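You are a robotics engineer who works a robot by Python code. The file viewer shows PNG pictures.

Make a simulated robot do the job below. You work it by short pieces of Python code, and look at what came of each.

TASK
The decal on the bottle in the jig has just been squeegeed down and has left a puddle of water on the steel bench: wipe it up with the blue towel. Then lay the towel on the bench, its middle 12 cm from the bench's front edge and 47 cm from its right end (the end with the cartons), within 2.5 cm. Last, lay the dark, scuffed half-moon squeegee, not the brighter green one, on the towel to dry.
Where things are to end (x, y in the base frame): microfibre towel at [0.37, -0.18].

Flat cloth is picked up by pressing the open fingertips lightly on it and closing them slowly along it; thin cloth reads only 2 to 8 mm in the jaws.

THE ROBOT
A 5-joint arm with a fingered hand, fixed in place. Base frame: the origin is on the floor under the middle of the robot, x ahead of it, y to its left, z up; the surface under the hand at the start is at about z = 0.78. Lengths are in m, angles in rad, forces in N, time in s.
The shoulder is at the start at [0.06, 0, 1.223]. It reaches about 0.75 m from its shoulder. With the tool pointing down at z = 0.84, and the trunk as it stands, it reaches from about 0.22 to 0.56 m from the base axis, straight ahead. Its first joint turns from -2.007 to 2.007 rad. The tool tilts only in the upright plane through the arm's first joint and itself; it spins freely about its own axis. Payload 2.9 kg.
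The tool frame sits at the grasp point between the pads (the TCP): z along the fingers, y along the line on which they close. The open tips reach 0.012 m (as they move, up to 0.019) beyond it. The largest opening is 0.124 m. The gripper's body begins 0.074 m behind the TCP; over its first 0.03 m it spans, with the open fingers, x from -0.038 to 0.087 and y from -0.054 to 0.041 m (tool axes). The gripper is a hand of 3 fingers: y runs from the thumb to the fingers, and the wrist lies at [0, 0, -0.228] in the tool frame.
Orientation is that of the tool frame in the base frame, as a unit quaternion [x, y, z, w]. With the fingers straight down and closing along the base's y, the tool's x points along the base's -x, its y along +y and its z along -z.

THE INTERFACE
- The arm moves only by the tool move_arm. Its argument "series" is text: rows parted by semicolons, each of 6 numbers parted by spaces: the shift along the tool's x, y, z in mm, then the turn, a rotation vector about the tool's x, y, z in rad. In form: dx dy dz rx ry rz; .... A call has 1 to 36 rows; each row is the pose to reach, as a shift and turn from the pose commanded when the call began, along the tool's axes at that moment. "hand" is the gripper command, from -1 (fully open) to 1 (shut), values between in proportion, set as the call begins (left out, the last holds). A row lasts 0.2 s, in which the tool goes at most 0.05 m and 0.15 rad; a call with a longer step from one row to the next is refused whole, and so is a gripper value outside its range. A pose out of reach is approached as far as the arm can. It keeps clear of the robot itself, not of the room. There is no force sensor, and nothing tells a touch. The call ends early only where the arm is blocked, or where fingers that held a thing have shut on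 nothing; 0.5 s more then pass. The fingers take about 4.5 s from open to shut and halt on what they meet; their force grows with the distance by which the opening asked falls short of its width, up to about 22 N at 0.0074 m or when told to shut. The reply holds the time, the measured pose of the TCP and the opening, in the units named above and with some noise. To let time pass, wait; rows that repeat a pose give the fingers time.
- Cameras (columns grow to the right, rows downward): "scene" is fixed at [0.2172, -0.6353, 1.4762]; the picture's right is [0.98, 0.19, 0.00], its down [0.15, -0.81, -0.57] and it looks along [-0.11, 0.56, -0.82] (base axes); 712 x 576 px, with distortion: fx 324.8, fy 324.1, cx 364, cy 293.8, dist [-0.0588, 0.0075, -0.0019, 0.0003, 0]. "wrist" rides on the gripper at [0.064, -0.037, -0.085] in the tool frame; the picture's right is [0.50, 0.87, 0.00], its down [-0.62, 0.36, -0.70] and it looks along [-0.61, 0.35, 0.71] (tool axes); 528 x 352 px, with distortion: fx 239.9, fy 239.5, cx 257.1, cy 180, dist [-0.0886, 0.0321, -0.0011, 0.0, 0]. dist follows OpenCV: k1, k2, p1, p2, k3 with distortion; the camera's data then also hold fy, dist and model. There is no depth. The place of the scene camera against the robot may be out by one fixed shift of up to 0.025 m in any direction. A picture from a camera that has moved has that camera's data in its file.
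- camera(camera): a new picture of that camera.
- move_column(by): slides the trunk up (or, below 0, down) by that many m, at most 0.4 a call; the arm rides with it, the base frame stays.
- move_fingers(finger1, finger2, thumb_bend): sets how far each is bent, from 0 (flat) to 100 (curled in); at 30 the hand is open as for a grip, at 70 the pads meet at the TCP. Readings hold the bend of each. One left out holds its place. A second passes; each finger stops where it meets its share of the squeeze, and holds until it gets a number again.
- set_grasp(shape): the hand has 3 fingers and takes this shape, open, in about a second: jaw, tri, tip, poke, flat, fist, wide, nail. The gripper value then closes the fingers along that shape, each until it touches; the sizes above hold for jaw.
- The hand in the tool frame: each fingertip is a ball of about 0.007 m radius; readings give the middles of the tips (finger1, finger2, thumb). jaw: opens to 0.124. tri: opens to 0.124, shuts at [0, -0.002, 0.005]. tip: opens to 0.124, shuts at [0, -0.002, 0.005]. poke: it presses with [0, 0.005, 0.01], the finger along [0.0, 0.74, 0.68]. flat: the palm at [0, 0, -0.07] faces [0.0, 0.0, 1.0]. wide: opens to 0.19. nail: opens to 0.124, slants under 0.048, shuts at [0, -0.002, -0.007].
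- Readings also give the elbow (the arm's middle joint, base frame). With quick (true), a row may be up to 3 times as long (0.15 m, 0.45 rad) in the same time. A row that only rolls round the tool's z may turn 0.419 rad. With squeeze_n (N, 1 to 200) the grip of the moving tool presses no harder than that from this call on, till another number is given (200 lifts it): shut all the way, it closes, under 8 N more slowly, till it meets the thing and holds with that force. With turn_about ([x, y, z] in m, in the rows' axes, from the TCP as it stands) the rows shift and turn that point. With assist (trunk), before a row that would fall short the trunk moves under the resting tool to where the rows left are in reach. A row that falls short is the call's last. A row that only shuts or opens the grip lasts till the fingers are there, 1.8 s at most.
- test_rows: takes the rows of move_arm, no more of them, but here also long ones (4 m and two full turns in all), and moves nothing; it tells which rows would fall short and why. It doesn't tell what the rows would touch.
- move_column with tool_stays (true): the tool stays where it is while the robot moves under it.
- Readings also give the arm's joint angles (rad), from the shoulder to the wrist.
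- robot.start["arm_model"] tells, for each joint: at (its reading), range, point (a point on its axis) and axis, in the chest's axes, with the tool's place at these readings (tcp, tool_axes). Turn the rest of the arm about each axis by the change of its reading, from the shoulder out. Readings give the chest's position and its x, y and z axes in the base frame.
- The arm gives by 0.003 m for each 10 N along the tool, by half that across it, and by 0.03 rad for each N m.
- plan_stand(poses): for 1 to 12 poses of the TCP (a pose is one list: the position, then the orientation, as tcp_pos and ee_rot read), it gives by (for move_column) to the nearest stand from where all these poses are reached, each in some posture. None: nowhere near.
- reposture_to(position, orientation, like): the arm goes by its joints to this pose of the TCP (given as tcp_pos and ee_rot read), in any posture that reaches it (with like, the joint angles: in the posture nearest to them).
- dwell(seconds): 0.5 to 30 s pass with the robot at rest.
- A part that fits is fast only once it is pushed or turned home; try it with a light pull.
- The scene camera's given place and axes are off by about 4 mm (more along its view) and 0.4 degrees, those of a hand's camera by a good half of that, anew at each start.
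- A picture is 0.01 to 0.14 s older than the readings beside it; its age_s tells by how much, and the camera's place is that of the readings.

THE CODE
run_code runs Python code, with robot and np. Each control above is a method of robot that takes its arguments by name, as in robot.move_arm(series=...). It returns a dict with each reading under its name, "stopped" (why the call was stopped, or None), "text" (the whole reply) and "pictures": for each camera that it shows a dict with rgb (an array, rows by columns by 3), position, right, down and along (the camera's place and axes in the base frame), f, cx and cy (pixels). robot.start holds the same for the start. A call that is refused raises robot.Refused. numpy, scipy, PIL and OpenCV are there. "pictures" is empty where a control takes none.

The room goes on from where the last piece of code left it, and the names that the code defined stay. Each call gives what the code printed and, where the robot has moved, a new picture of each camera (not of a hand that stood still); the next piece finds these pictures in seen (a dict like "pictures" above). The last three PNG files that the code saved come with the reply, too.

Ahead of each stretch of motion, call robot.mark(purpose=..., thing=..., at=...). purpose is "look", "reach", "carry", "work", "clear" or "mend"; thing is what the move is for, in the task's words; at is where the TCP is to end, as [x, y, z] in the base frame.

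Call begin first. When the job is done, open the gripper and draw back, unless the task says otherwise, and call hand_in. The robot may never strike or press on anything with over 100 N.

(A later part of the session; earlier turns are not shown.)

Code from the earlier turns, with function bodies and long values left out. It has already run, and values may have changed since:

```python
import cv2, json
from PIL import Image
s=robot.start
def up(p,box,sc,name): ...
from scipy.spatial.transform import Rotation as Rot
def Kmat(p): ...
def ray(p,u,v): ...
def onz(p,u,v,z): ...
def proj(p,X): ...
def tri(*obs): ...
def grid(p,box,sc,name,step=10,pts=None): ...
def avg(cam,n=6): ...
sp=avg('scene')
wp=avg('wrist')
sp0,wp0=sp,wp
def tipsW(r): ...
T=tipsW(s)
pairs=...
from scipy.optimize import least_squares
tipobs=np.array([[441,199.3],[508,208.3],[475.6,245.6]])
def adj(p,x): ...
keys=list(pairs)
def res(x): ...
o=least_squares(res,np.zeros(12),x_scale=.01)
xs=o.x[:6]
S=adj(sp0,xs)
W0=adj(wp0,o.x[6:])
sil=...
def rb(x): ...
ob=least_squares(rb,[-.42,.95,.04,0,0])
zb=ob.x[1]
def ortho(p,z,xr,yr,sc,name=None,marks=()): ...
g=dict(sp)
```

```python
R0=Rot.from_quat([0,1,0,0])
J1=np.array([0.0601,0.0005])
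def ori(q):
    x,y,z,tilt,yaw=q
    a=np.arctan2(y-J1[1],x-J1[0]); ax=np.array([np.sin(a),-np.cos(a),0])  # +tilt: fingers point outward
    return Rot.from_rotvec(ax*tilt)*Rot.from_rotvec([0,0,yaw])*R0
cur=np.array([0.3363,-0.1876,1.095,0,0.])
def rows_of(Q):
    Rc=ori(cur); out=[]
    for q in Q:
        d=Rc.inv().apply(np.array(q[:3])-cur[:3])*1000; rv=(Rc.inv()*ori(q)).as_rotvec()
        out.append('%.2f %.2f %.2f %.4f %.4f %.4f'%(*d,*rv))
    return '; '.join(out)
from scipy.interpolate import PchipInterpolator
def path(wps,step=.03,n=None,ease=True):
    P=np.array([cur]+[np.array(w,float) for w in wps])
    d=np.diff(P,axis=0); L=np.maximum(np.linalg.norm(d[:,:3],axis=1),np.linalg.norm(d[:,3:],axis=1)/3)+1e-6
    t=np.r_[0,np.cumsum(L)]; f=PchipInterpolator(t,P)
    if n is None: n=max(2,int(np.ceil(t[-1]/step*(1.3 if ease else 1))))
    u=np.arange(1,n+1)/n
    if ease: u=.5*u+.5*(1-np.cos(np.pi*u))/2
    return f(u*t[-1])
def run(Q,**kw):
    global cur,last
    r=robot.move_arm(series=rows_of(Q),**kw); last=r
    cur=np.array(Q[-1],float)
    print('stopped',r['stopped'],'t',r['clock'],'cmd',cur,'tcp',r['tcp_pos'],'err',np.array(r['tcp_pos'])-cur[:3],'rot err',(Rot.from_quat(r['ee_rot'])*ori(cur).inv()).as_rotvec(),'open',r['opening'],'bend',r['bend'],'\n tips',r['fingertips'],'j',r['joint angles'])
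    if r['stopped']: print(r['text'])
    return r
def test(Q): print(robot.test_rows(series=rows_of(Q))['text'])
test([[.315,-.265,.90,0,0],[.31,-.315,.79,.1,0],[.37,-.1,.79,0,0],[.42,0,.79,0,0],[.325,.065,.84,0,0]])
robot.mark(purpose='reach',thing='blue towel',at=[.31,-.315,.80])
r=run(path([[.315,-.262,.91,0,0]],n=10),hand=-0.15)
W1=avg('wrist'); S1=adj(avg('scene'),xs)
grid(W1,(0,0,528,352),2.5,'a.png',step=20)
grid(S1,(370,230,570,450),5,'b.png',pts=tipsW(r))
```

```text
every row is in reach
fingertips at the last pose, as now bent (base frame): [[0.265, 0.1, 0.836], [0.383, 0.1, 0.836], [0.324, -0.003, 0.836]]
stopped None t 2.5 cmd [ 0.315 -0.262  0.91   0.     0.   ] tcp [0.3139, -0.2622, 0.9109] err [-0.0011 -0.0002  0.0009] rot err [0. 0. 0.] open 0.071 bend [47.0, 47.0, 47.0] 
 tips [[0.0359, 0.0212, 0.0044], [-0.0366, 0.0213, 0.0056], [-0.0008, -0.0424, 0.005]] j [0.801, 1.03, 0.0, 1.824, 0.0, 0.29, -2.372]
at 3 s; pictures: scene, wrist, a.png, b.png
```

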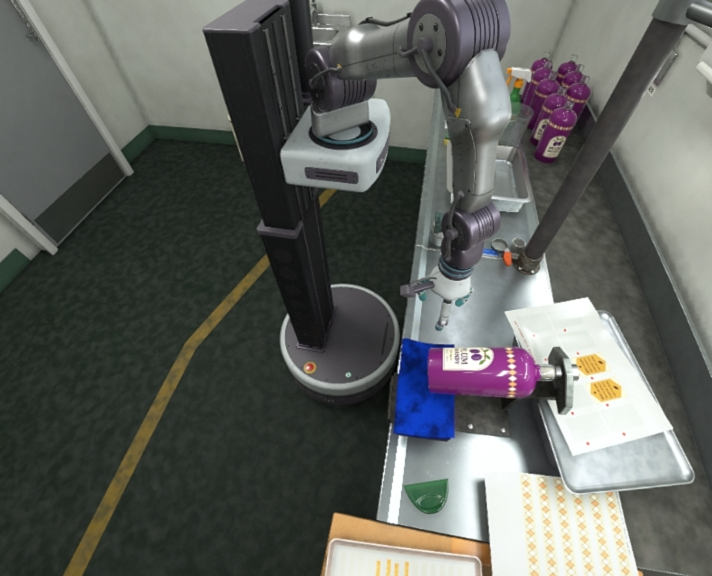

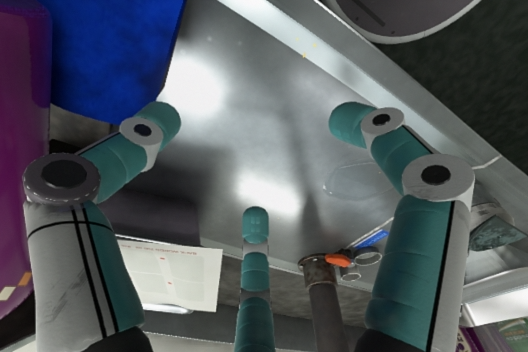

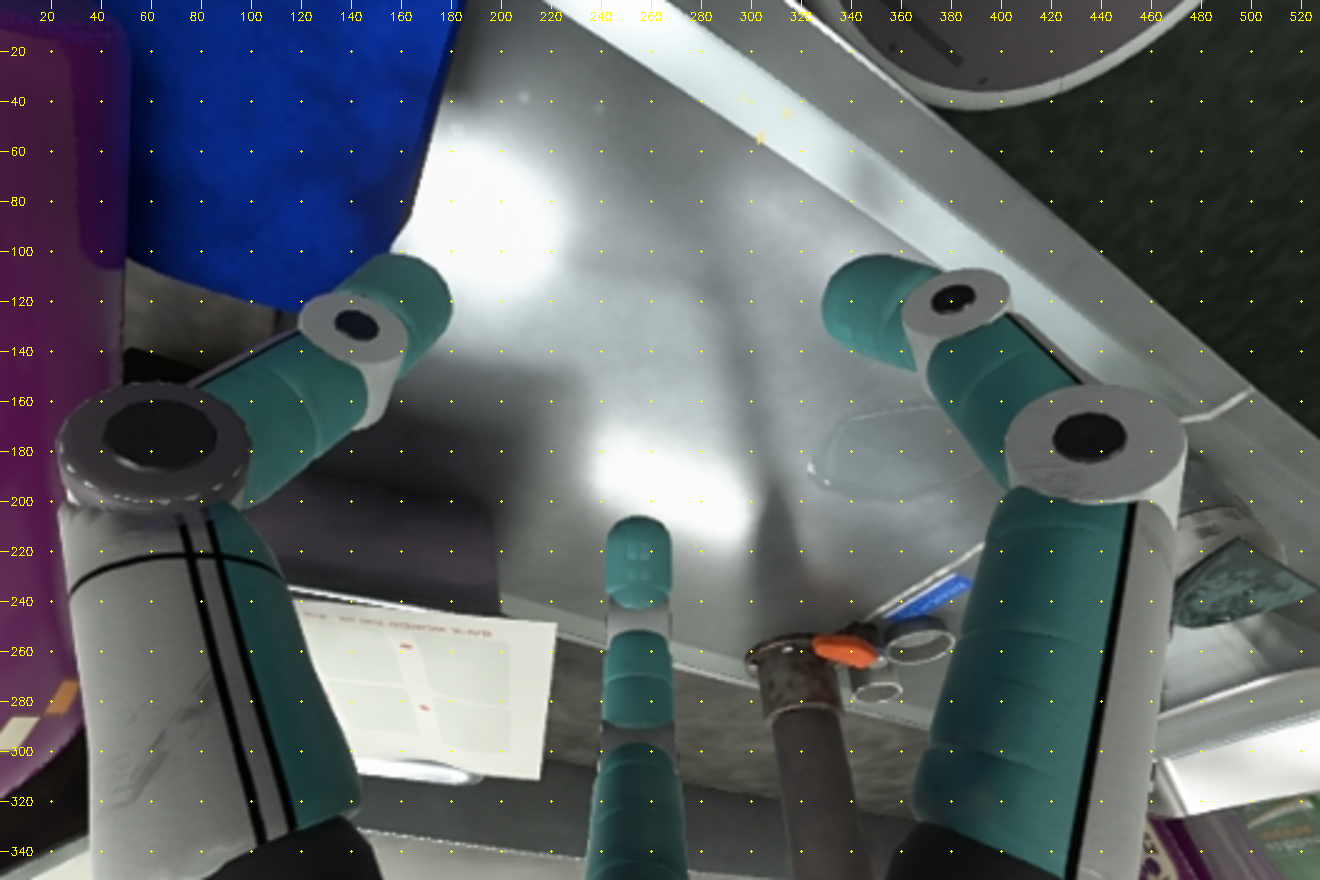

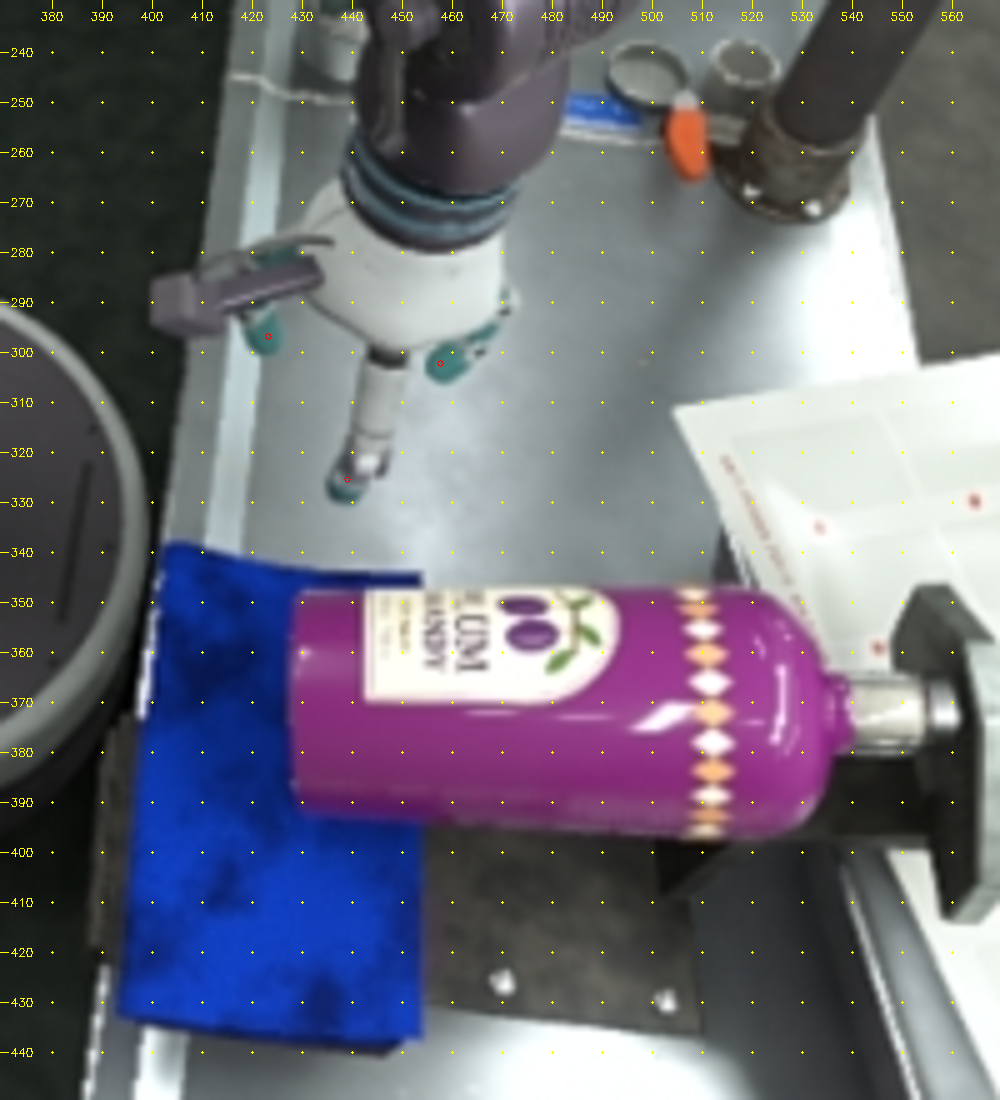

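```python
def gam(p,g=.55):
    q=dict(p); q['rgb']=(255*(p['rgb']/255.)**g).astype(np.uint8); return q
grid(gam(W1),(0,0,220,170),6,'a.png')
grid(W1,(430,150,528,280),9,'b.png')
sil=[(S,432,347.3),(S,470,347),(S,515,346.7),(S,432,392.5),(S,470,394.7),(S,515,397.5),(W0,79.5,5),(W0,78.3,35),(W0,76.5,62),(W1,52,40),(W1,50,100),(W1,48.5,145)]
ob=least_squares(rb,[-.42,.95,.04,0,0]); print(ob.x,ob.fun)
# towel edge: intersect wrist rays with the scene's edge surface
se=np.array([(404,337.5),(410,338.5),(417,340.5),(425,342.5),(435,343.5),(445,343.8),(453.7,344)])
for uv in [(185,2),(178,35),(171,62),(164,86),(156,101)]:
    for z in np.arange(.77,.83,.001):
        X=onz(W1,*uv,z); u,v=proj(S,X)[0]
        if v<=np.interp(u,se[:,0],se[:,1]): print(uv,X,u,v); break
print(tri((W1,222,248.5),(W0,194.2,109),(S,504.5,311)),tri((W1,499,155),(W0,403.5,52),(S,416,244.8)))
print('plate',onz(W1,110,125,.79),onz(W1,110,140,.79))
ortho(W1,.79,(.2,.5),(-.42,-.15),3500,'c.png')
```

```text
[-0.394   0.924   0.0421  0.0555  0.225 ] [-0.0013  0.0001  0.0013 -0.0013 -0.0003  0.0016 -0.0012  0.      0.0008
  0.      0.0002  0.0002  0.0011]
(array([ 0.4605, -0.2201,  0.869 ]), [0.00038877048437634007, 0.0010362770714907887, 0.0009957600482029213]) (array([0.2531, 0.0218, 0.7896]), [0.0017734628453301231, 0.0007862509057775995, 0.001451802976034317])
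plate [ 0.4302 -0.3648  0.79  ] [ 0.4497 -0.3626  0.79  ]
at 3 s; pictures: a.png, b.png, c.png
```

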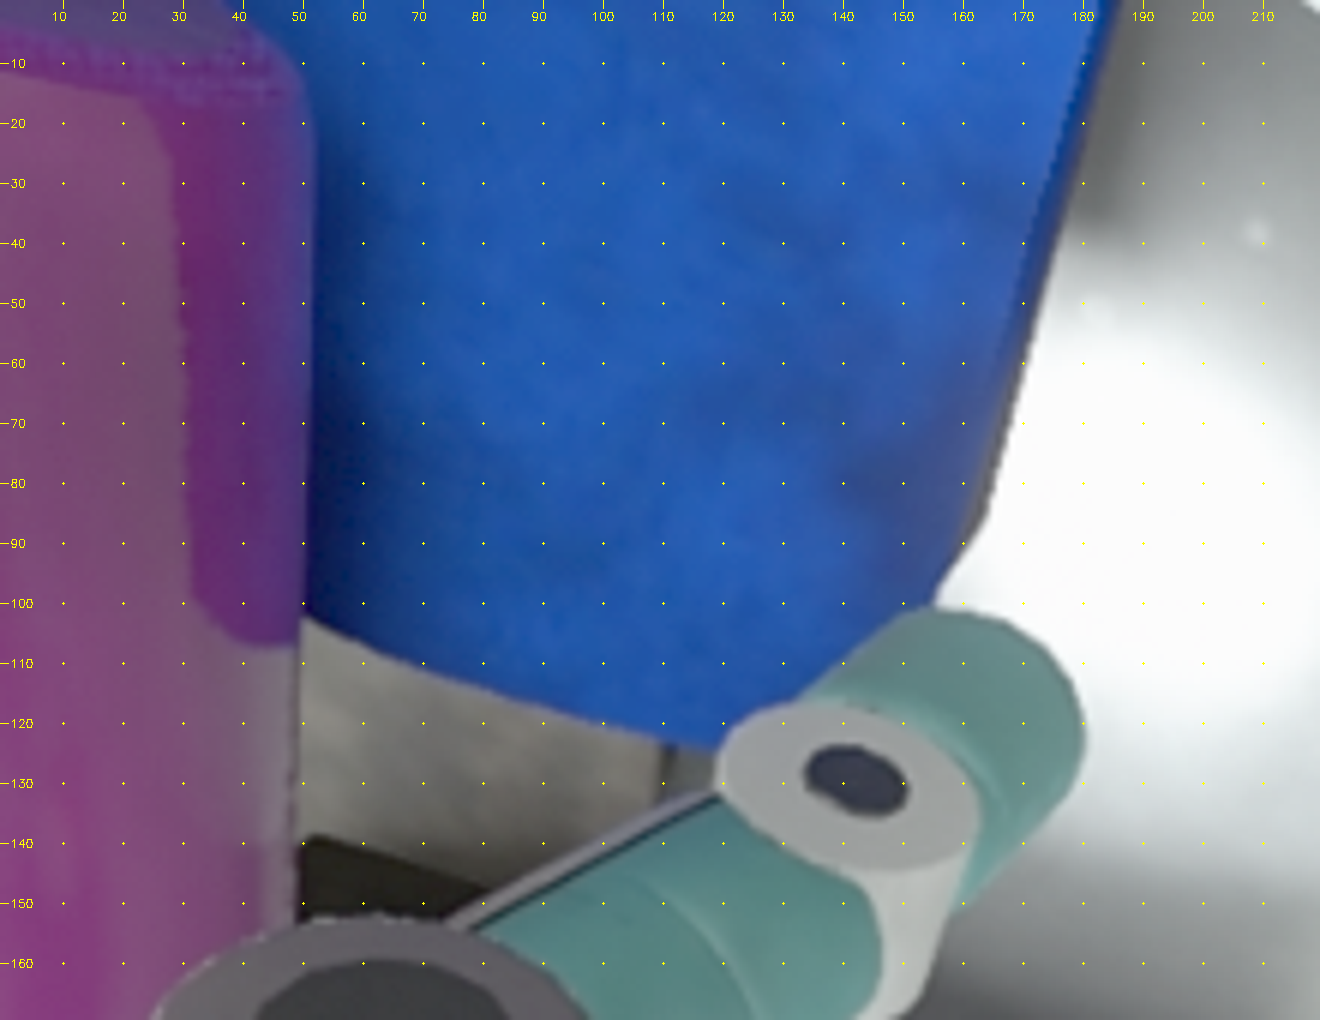

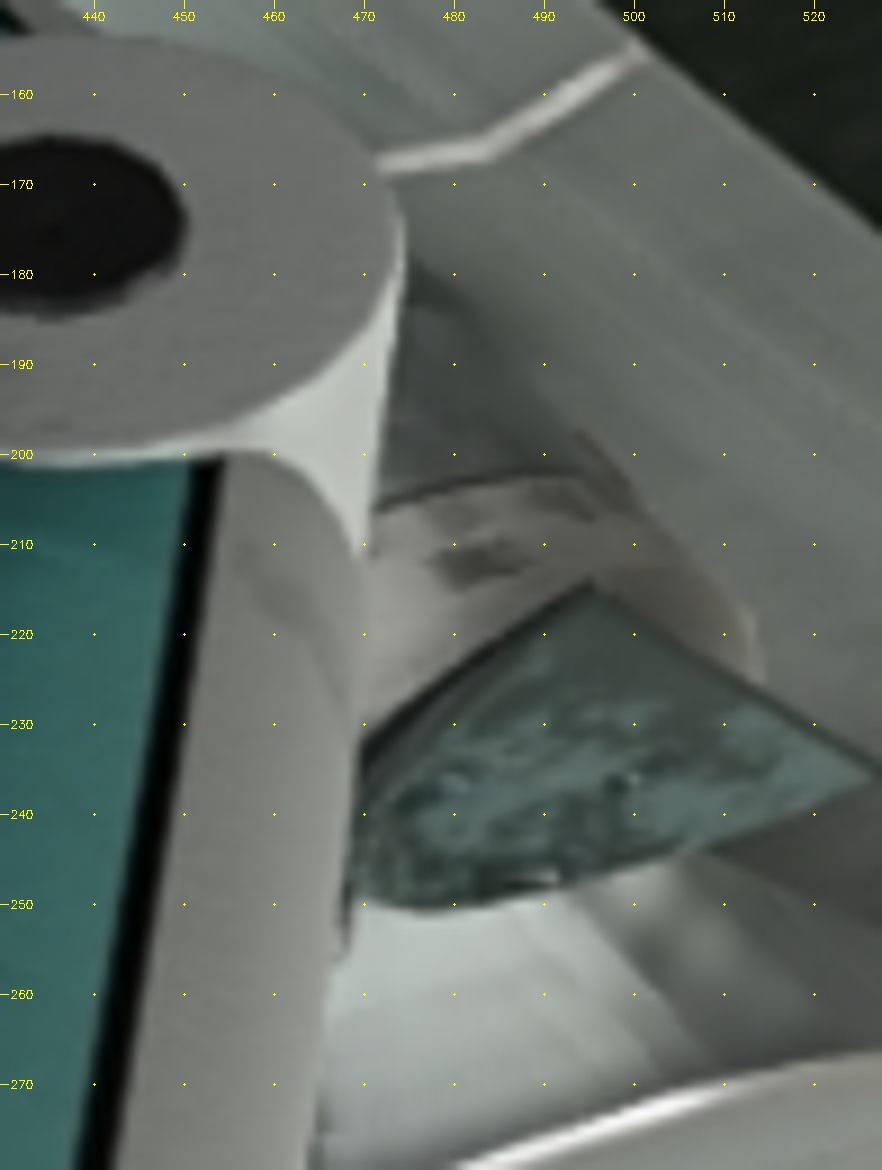

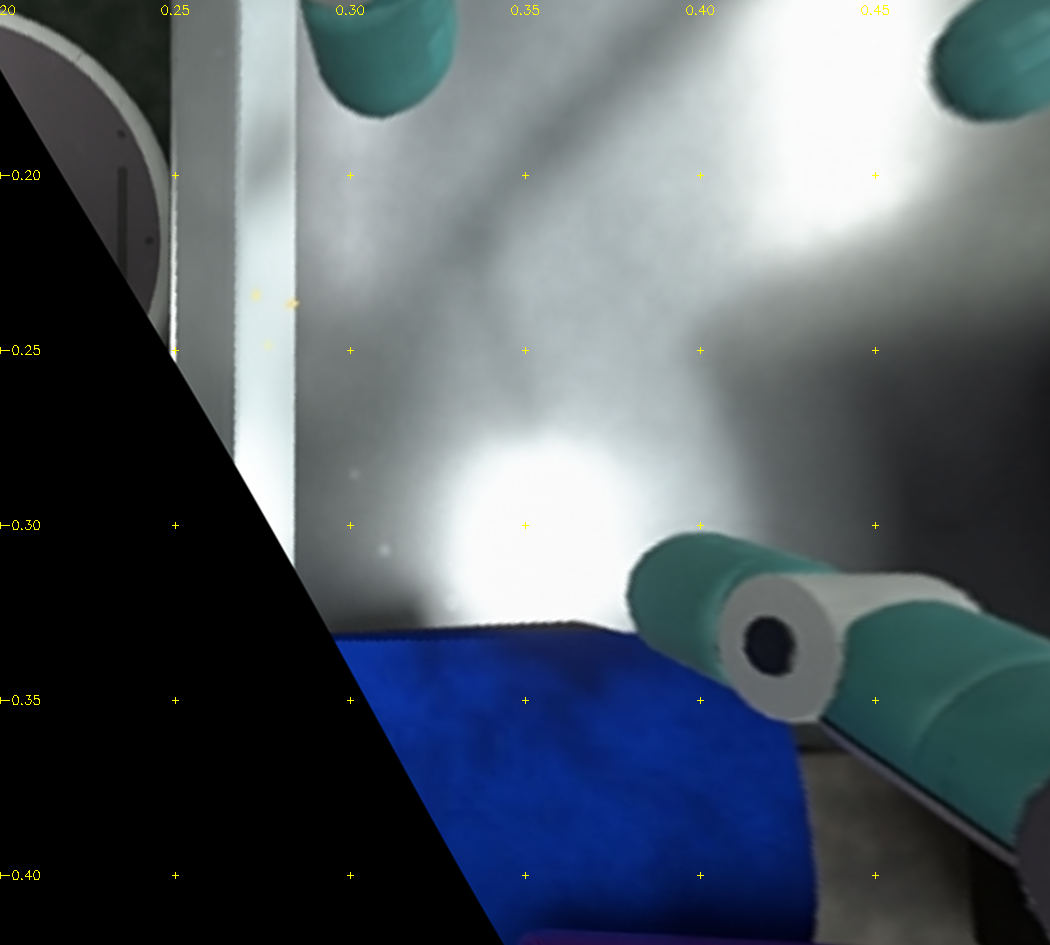

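```python
print(W1['position'],W0['position'])
for z in (.79,.82,.85,.88):
    print(z,'plate far edge W0',onz(W0,114,5,z),onz(W0,109,54,z),'W1',onz(W1,110,125,z),' S near corner',onz(S,509.5,436.8,z),'bolt',onz(S,503,430,z),onz(W0,104,44,z))
for z in (.83,.85,.86,.87,.88):
    print(z,'edge W1',onz(W1,183,2,z),onz(W1,164,86,z),'S',onz(S,425,342.5,z),onz(S,445,343.8,z),onz(S,453.7,344,z),'right W1',onz(W1,118,125,z),onz(W1,80,114.5,z),onz(W1,51,102,z))
grid(gam(S1,.5),(380,325,590,455),6,'a.png')
grid(gam(W0,.5),(0,0,160,170),6,'b.png')
grid(gam(W1,.5),(0,130,260,352),4.5,'c.png')
```

```text
[ 0.2501 -0.2993  0.9939] [ 0.2734 -0.2242  1.178 ]
0.79 plate far edge W0 [ 0.4118 -0.3712  0.79  ] [ 0.4825 -0.3689  0.79  ] W1 [ 0.4302 -0.3648  0.79  ]  S near corner [ 0.4872 -0.4657  0.79  ] bolt [ 0.4747 -0.4545  0.79  ] [ 0.471  -0.3776  0.79  ]
0.82 plate far edge W0 [ 0.4011 -0.3598  0.82  ] [ 0.4663 -0.3578  0.82  ] W1 [ 0.4037 -0.3552  0.82  ]  S near corner [ 0.4756 -0.4736  0.82  ] bolt [ 0.4637 -0.4629  0.82  ] [ 0.4557 -0.3658  0.82  ]
0.85 plate far edge W0 [ 0.3904 -0.3485  0.85  ] [ 0.4501 -0.3466  0.85  ] W1 [ 0.3772 -0.3456  0.85  ]  S near corner [ 0.4641 -0.4815  0.85  ] bolt [ 0.4528 -0.4712  0.85  ] [ 0.4404 -0.3539  0.85  ]
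0.88 plate far edge W0 [ 0.3797 -0.3371  0.88  ] [ 0.434  -0.3354  0.88  ] W1 [ 0.3507 -0.3359  0.88  ]  S near corner [ 0.4526 -0.4894  0.88  ] bolt [ 0.4418 -0.4796  0.88  ] [ 0.4252 -0.3421  0.88  ]
0.83 edge W1 [ 0.2876 -0.326   0.83  ] [ 0.3419 -0.3217  0.83  ] S [ 0.299  -0.3072  0.83  ] [ 0.3423 -0.3026  0.83  ] [ 0.3611 -0.2997  0.83  ] right W1 [ 0.3916 -0.3461  0.83  ] [ 0.3964 -0.3746  0.83  ] [ 0.3957 -0.3951  0.83  ]
0.85 edge W1 [ 0.283  -0.3227  0.85  ] [ 0.3307 -0.319   0.85  ] S [ 0.2967 -0.3178  0.85  ] [ 0.3387 -0.3133  0.85  ] [ 0.3569 -0.3105  0.85  ] right W1 [ 0.3744 -0.3404  0.85  ] [ 0.3786 -0.3654  0.85  ] [ 0.3779 -0.3834  0.85  ]
0.86 edge W1 [ 0.2807 -0.3211  0.86  ] [ 0.3251 -0.3176  0.86  ] S [ 0.2955 -0.323   0.86  ] [ 0.3368 -0.3186  0.86  ] [ 0.3548 -0.3158  0.86  ] right W1 [ 0.3657 -0.3376  0.86  ] [ 0.3696 -0.3608  0.86  ] [ 0.369  -0.3775  0.86  ]
0.87 edge W1 [ 0.2784 -0.3195  0.87  ] [ 0.3195 -0.3163  0.87  ] S [ 0.2944 -0.3283  0.87  ] [ 0.335 -0.324  0.87 ] [ 0.3527 -0.3212  0.87  ] right W1 [ 0.3571 -0.3347  0.87  ] [ 0.3607 -0.3562  0.87  ] [ 0.3601 -0.3717  0.87  ]
0.88 edge W1 [ 0.2762 -0.3178  0.88  ] [ 0.3139 -0.3149  0.88  ] S [ 0.2932 -0.3336  0.88  ] [ 0.3332 -0.3293  0.88  ] [ 0.3505 -0.3266  0.88  ] right W1 [ 0.3484 -0.3318  0.88  ] [ 0.3518 -0.3516  0.88  ] [ 0.3513 -0.3659  0.88  ]
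at 3 s; pictures: a.png, b.png, c.png
```

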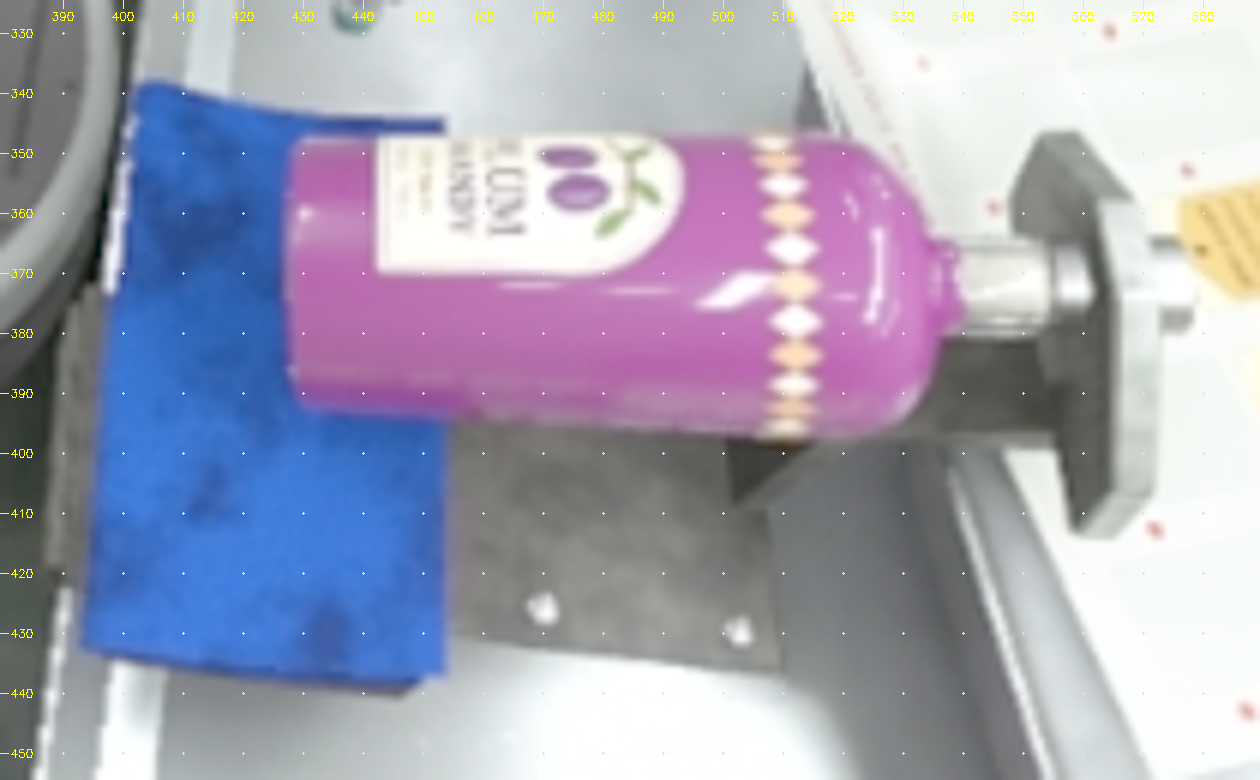

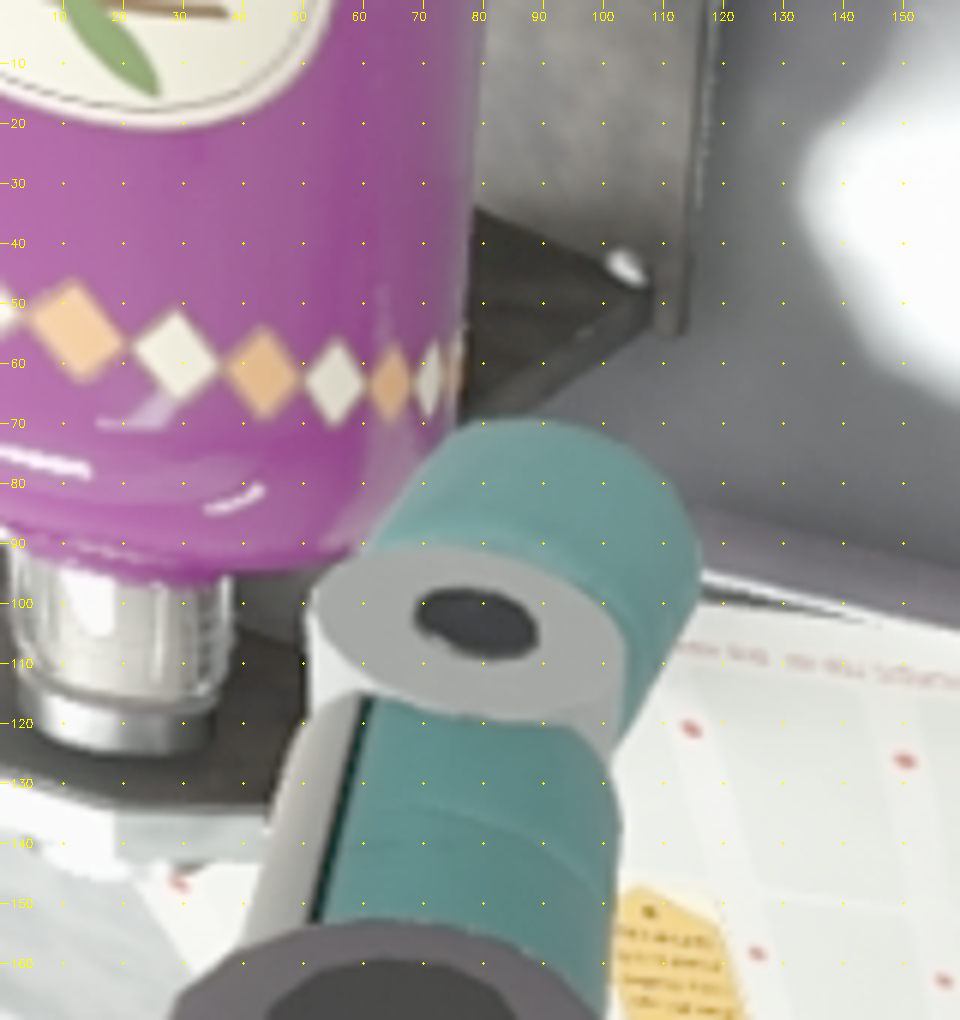

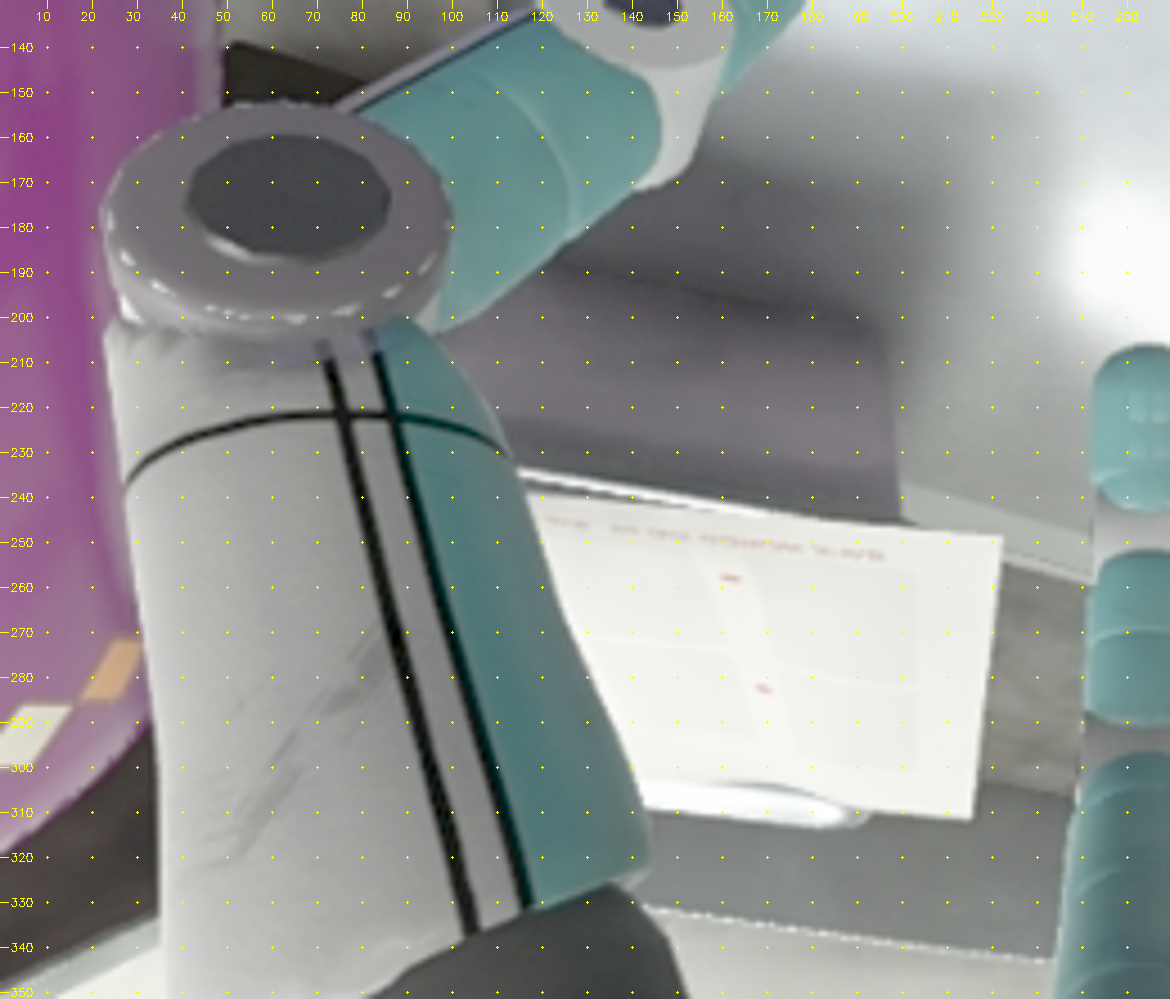

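```python
print('leaf',tri((S,489.3,358.5),(W0,26,15)))
print('stem',tri((S,481,348.5),(W0,37,1.5)))
for sv in (348,351.3,355.3,360.3,366,372):
    print(sv,[ (tri((S,510.5,sv),(W0,*w))[0]) for w in [(12,55),(29,59),(43.5,62)]])
print('orange',tri((W1,24,278),(W0,12,55)),tri((W1,24,278),(W0,43.5,62)))
print('white',tri((W1,7,293),(W0,29,59)))
for z in (.9,.92,.94): print('base',onz(W1,50,14,z),onz(W1,20,5,z),onz(W1,2,2,z))
grid(gam(S1,.6),(385,328,465,400),14,'a.png')
grid(gam(S1,.7),(470,335,585,420),10,'b.png')
```

```text
leaf (array([ 0.401 , -0.3778,  0.9431]), [0.0008210546212602498, 0.0008210546212602885])
stem (array([ 0.3834, -0.3647,  0.9498]), [0.0003854828186790498, 0.00038548281867908316])
348 [array([ 0.4239, -0.3698,  0.9761]), array([ 0.4276, -0.3645,  0.9665]), array([ 0.4312, -0.3594,  0.957 ])]
351.3 [array([ 0.4263, -0.3731,  0.9714]), array([ 0.4302, -0.3677,  0.9615]), array([ 0.4339, -0.3625,  0.9517])]
355.3 [array([ 0.4292, -0.3771,  0.9657]), array([ 0.4333, -0.3717,  0.9554]), array([ 0.4371, -0.3664,  0.9453])]
360.3 [array([ 0.4329, -0.3821,  0.9585]), array([ 0.4372, -0.3767,  0.9477]), array([ 0.4412, -0.3713,  0.9371])]
366 [array([ 0.4372, -0.388 ,  0.9502]), array([ 0.4417, -0.3824,  0.9389]), array([ 0.446 , -0.377 ,  0.9277])]
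372 [array([ 0.4417, -0.3942,  0.9414]), array([ 0.4465, -0.3886,  0.9294]), array([ 0.4511, -0.3832,  0.9176])]
orange (array([ 0.4362, -0.367 ,  0.949 ]), [0.018065317419721297, 0.0180653174197212]) (array([ 0.4377, -0.3591,  0.9424]), [0.007821616644345684, 0.007821616644345704])
white (array([ 0.4333, -0.3618,  0.9533]), [0.009528321405786954, 0.009528321405786943])
base [ 0.2967 -0.3531  0.9   ] [ 0.2988 -0.3614  0.9   ] [ 0.3009 -0.3661  0.9   ]
base [ 0.2868 -0.3417  0.92  ] [ 0.2885 -0.3482  0.92  ] [ 0.2901 -0.3518  0.92  ]
base [ 0.2768 -0.3302  0.94  ] [ 0.2781 -0.3349  0.94  ] [ 0.2793 -0.3376  0.94  ]
at 3 s; pictures: a.png, b.png
```

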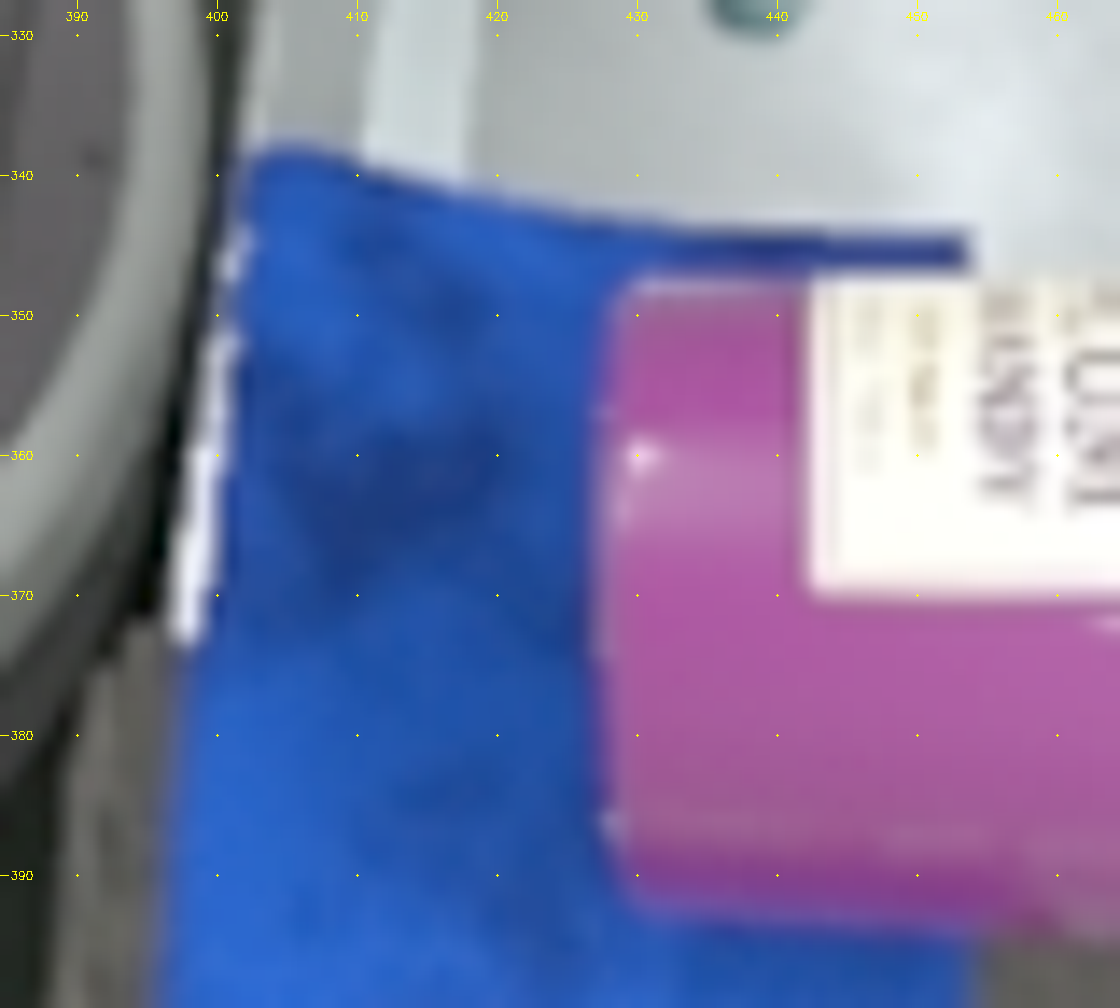

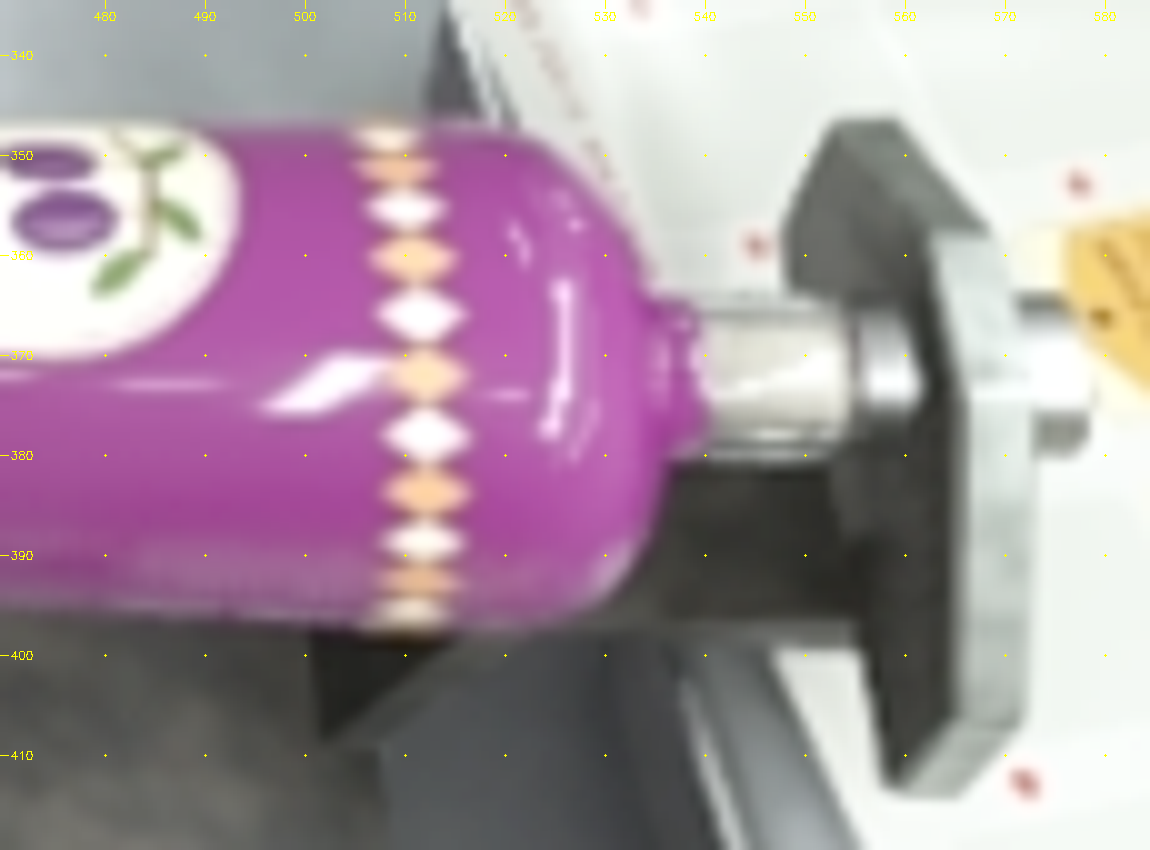

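```python
robot.mark(purpose='reach',thing='blue towel',at=[.28,-.345,.87])
Q=path([[.285,-.272,.895,0,-2.2]],n=20); test(Q)
r=run(Q,hand=0.1)
W2=avg('wrist'); S2=adj(avg('scene'),xs)
grid(gam(W2,.7),(0,0,528,352),2.5,'a.png',step=20)
grid(S2,(370,230,570,450),5,'b.png',pts=tipsW(r))
```

```text
every row is in reach
fingertips at the last pose, as now bent (base frame): [[0.322, -0.255, 0.891], [0.28, -0.313, 0.891], [0.249, -0.246, 0.891]]
stopped None t 6.9 cmd [ 0.285 -0.272  0.895  0.    -2.2  ] tcp [0.2849, -0.2721, 0.896] err [-0.0001 -0.0001  0.001 ] rot err [ 0.0036  0.0018 -0.0036] open 0.0559 bend [52.0, 52.0, 52.0] 
 tips [[0.0297, 0.0173, 0.0044], [-0.0306, 0.0167, 0.0048], [-0.0004, -0.0349, 0.005]] j [0.88, 1.063, 0.0, 1.862, 0.0, 0.222, -0.246]
at 7 s; pictures: scene, wrist, a.png, b.png
```

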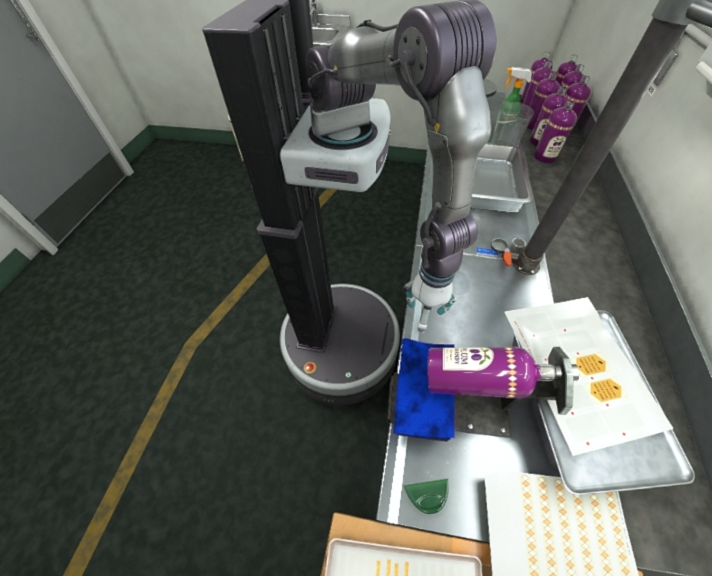

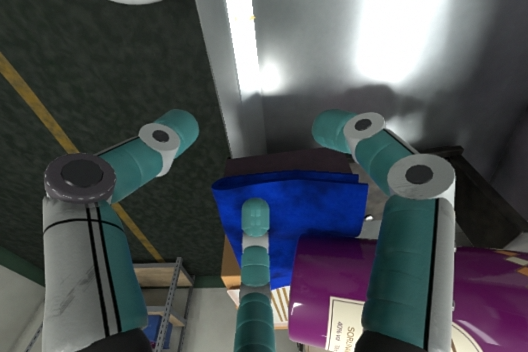

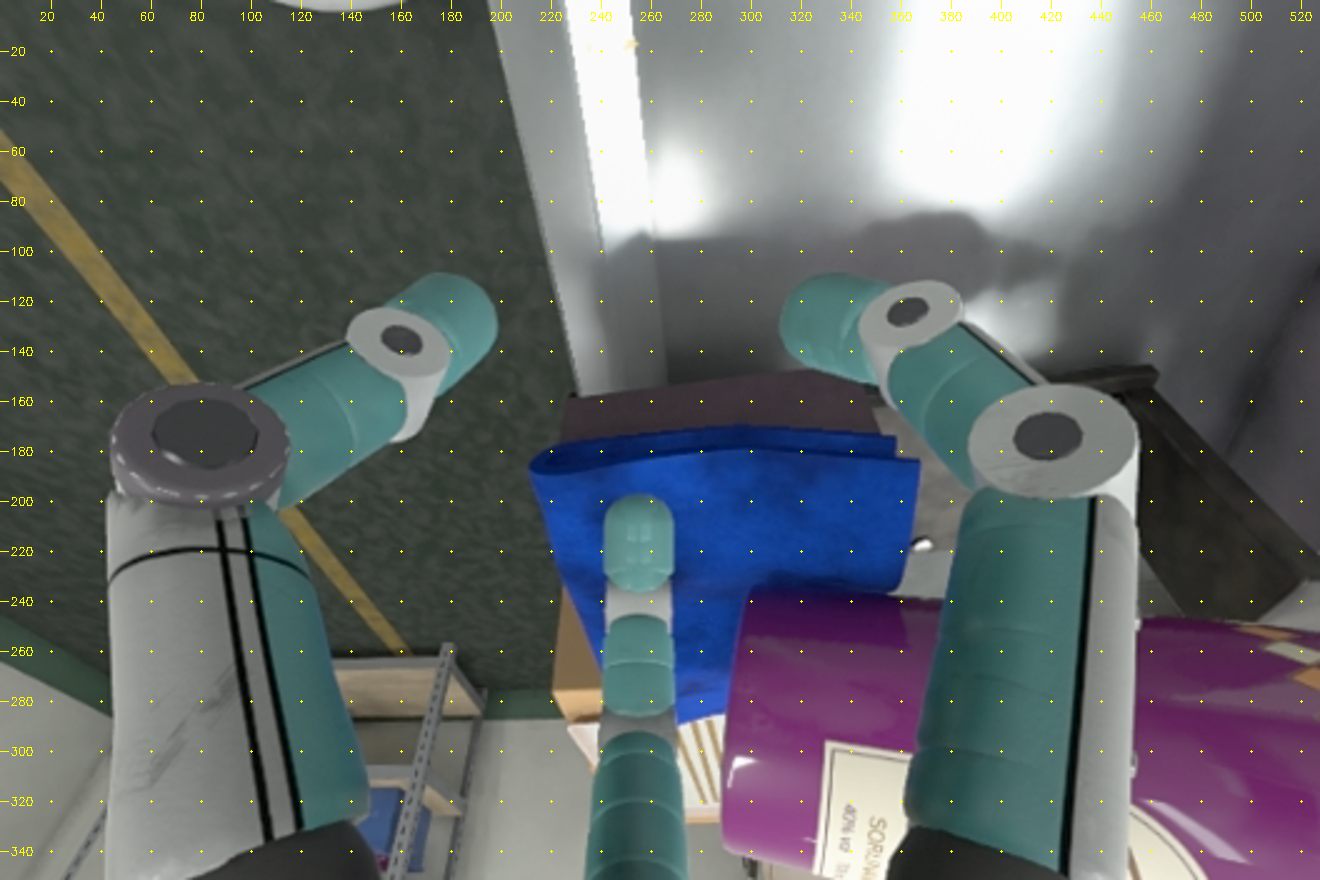

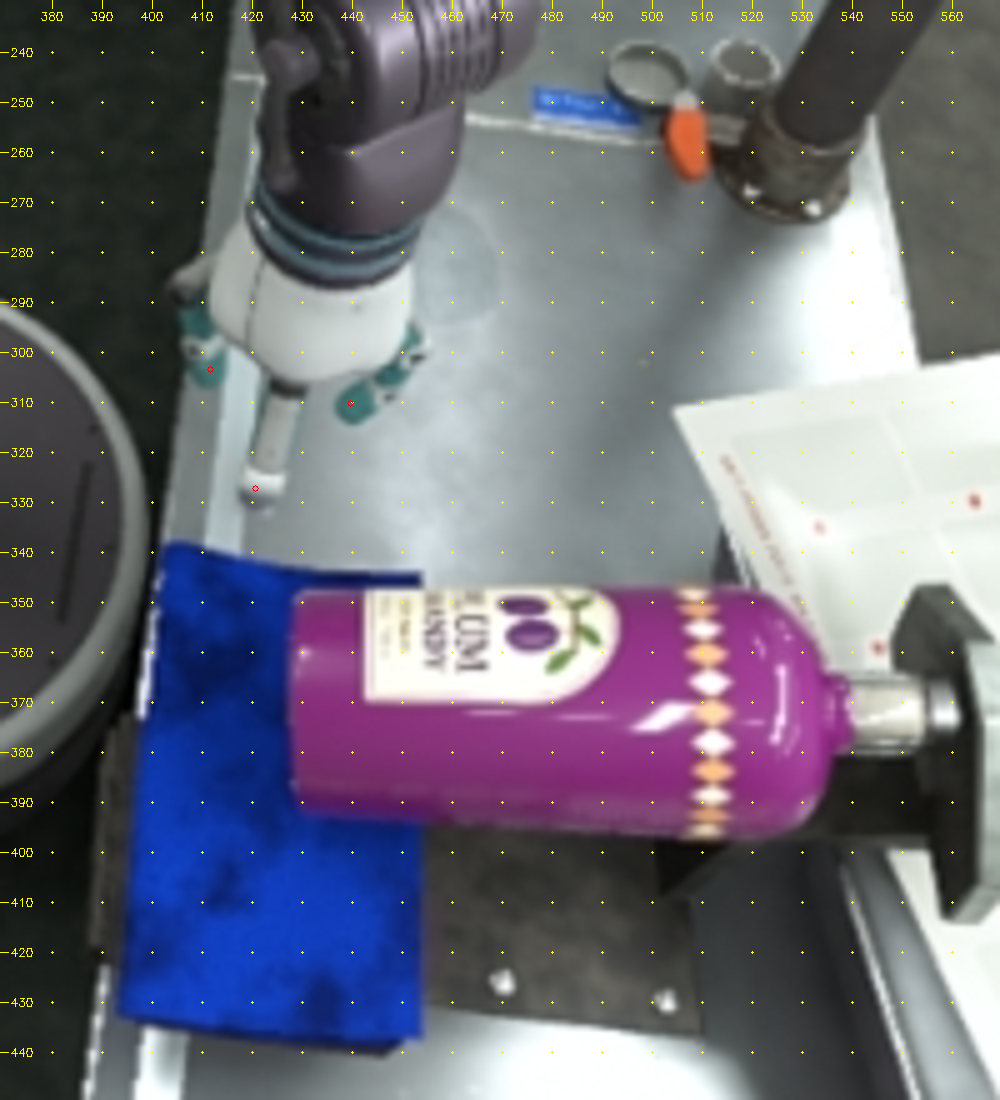

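```python
grid(gam(W2,.55),(200,135,385,300),7,'a.png')
print('top corner',tri((W2,367,183.5),(S,453.7,344)))
print('fold',tri((W2,211,185.5),(S,402,339)))
print('fold top',tri((W2,219,189.5),(S,405.5,337.3)))
print('plate corner',tri((W2,462,151),(W0,109,54)))
print('bolt',tri((W2,368,217.5),(S,470.3,426)))
print('speck',tri((W2,252,17),(W1,303.5,55)))
def edge_tri(pa,ptsa,pb,ptsb,zr=(.76,.92)):
    B=np.array(ptsb,float); t=np.linspace(0,len(B)-1,400); Bd=np.stack([np.interp(t,np.arange(len(B)),B[:,i]) for i in(0,1)],1)
    for uv in ptsa:
        zs=np.arange(*zr,.0005); X=np.array([onz(pa,*uv,z) for z in zs]); P=proj(pb,X)
        d=np.linalg.norm(P[:,None]-Bd[None],axis=2).min(1); i=d.argmin(); print(uv,X[i],round(d[i],2))
print('top edge'); edge_tri(W2,[(230,188.5),(245,185),(260,181.5),(280,179.5),(300,179),(320,181),(340,182.5),(360,183.3)],S,se)
sil+=[(W2,305,235.3),(W2,340,236),(W2,370,238.8),(W2,470,246.5),(W2,510,250.5),(W2,300,342),(W2,320,348)]
def rb2(x):
    y,z,r,ay,az,tp=x; a=np.array([1,ay,az]); a/=np.linalg.norm(a); out=[]; c=np.array([.4,y,z])
    for p,u,v in sil:
        o_,d=ray(p,u,v); n=np.cross(a,d); n/=np.linalg.norm(n)
        t=np.linalg.lstsq(np.stack([a,-d],1),o_-c,rcond=None)[0][0]
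        out.append(abs((o_-c)@n)-r-tp*t)
    return out
ob=least_squares(rb2,[-.39,.92,.04,0,0.2,0]); print(ob.x,ob.fun)
ortho(W2,.855,(.2,.42),(-.46,-.28),4500,'b.png');ortho(W1,.855,(.2,.42),(-.46,-.28),4500,'c.png')
```

```text
top corner (array([ 0.3541, -0.3189,  0.8661]), [0.0006262113054078236, 0.0006262113054078167])
fold (array([ 0.2464, -0.3207,  0.8552]), [0.0012301242717679363, 0.0012301242717679157])
fold top (array([ 0.2533, -0.3189,  0.8616]), [0.0008722049994528909, 0.000872204999452909])
plate corner (array([ 0.4872, -0.3677,  0.7867]), [0.003775519036790638, 0.0037755190367906133])
bolt (array([ 0.408 , -0.4589,  0.7954]), [0.0002882991698450247, 0.00028829916984505626])
speck (array([ 0.2858, -0.2311,  0.7722]), [0.0006071093841005223, 0.0006071093841004876])
top edge
(230, 188.5) [ 0.2601 -0.3197  0.8605] 0.04
(245, 185) [ 0.271  -0.3193  0.8585] 0.12
(260, 181.5) [ 0.2818 -0.3194  0.856 ] 0.1
(280, 179.5) [ 0.2963 -0.3203  0.8545] 0.07
(300, 179) [ 0.3105 -0.3199  0.856 ] 0.05
(320, 181) [ 0.3241 -0.3199  0.8595] 0.16
(340, 182.5) [ 0.3374 -0.3198  0.8625] 0.05
(360, 183.3) [ 0.3505 -0.3195  0.865 ] 0.17
[-0.394   0.9224  0.0426  0.0491  0.2319  0.0167] [ 0.0003  0.0007  0.0008 -0.0003 -0.0006 -0.0003 -0.0022 -0.0012 -0.0007
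 -0.0005 -0.0006 -0.0007 -0.0001  0.0017  0.0013  0.0012  0.0007 -0.0003
  0.0006]
at 7 s; pictures: a.png, b.png, c.png
```

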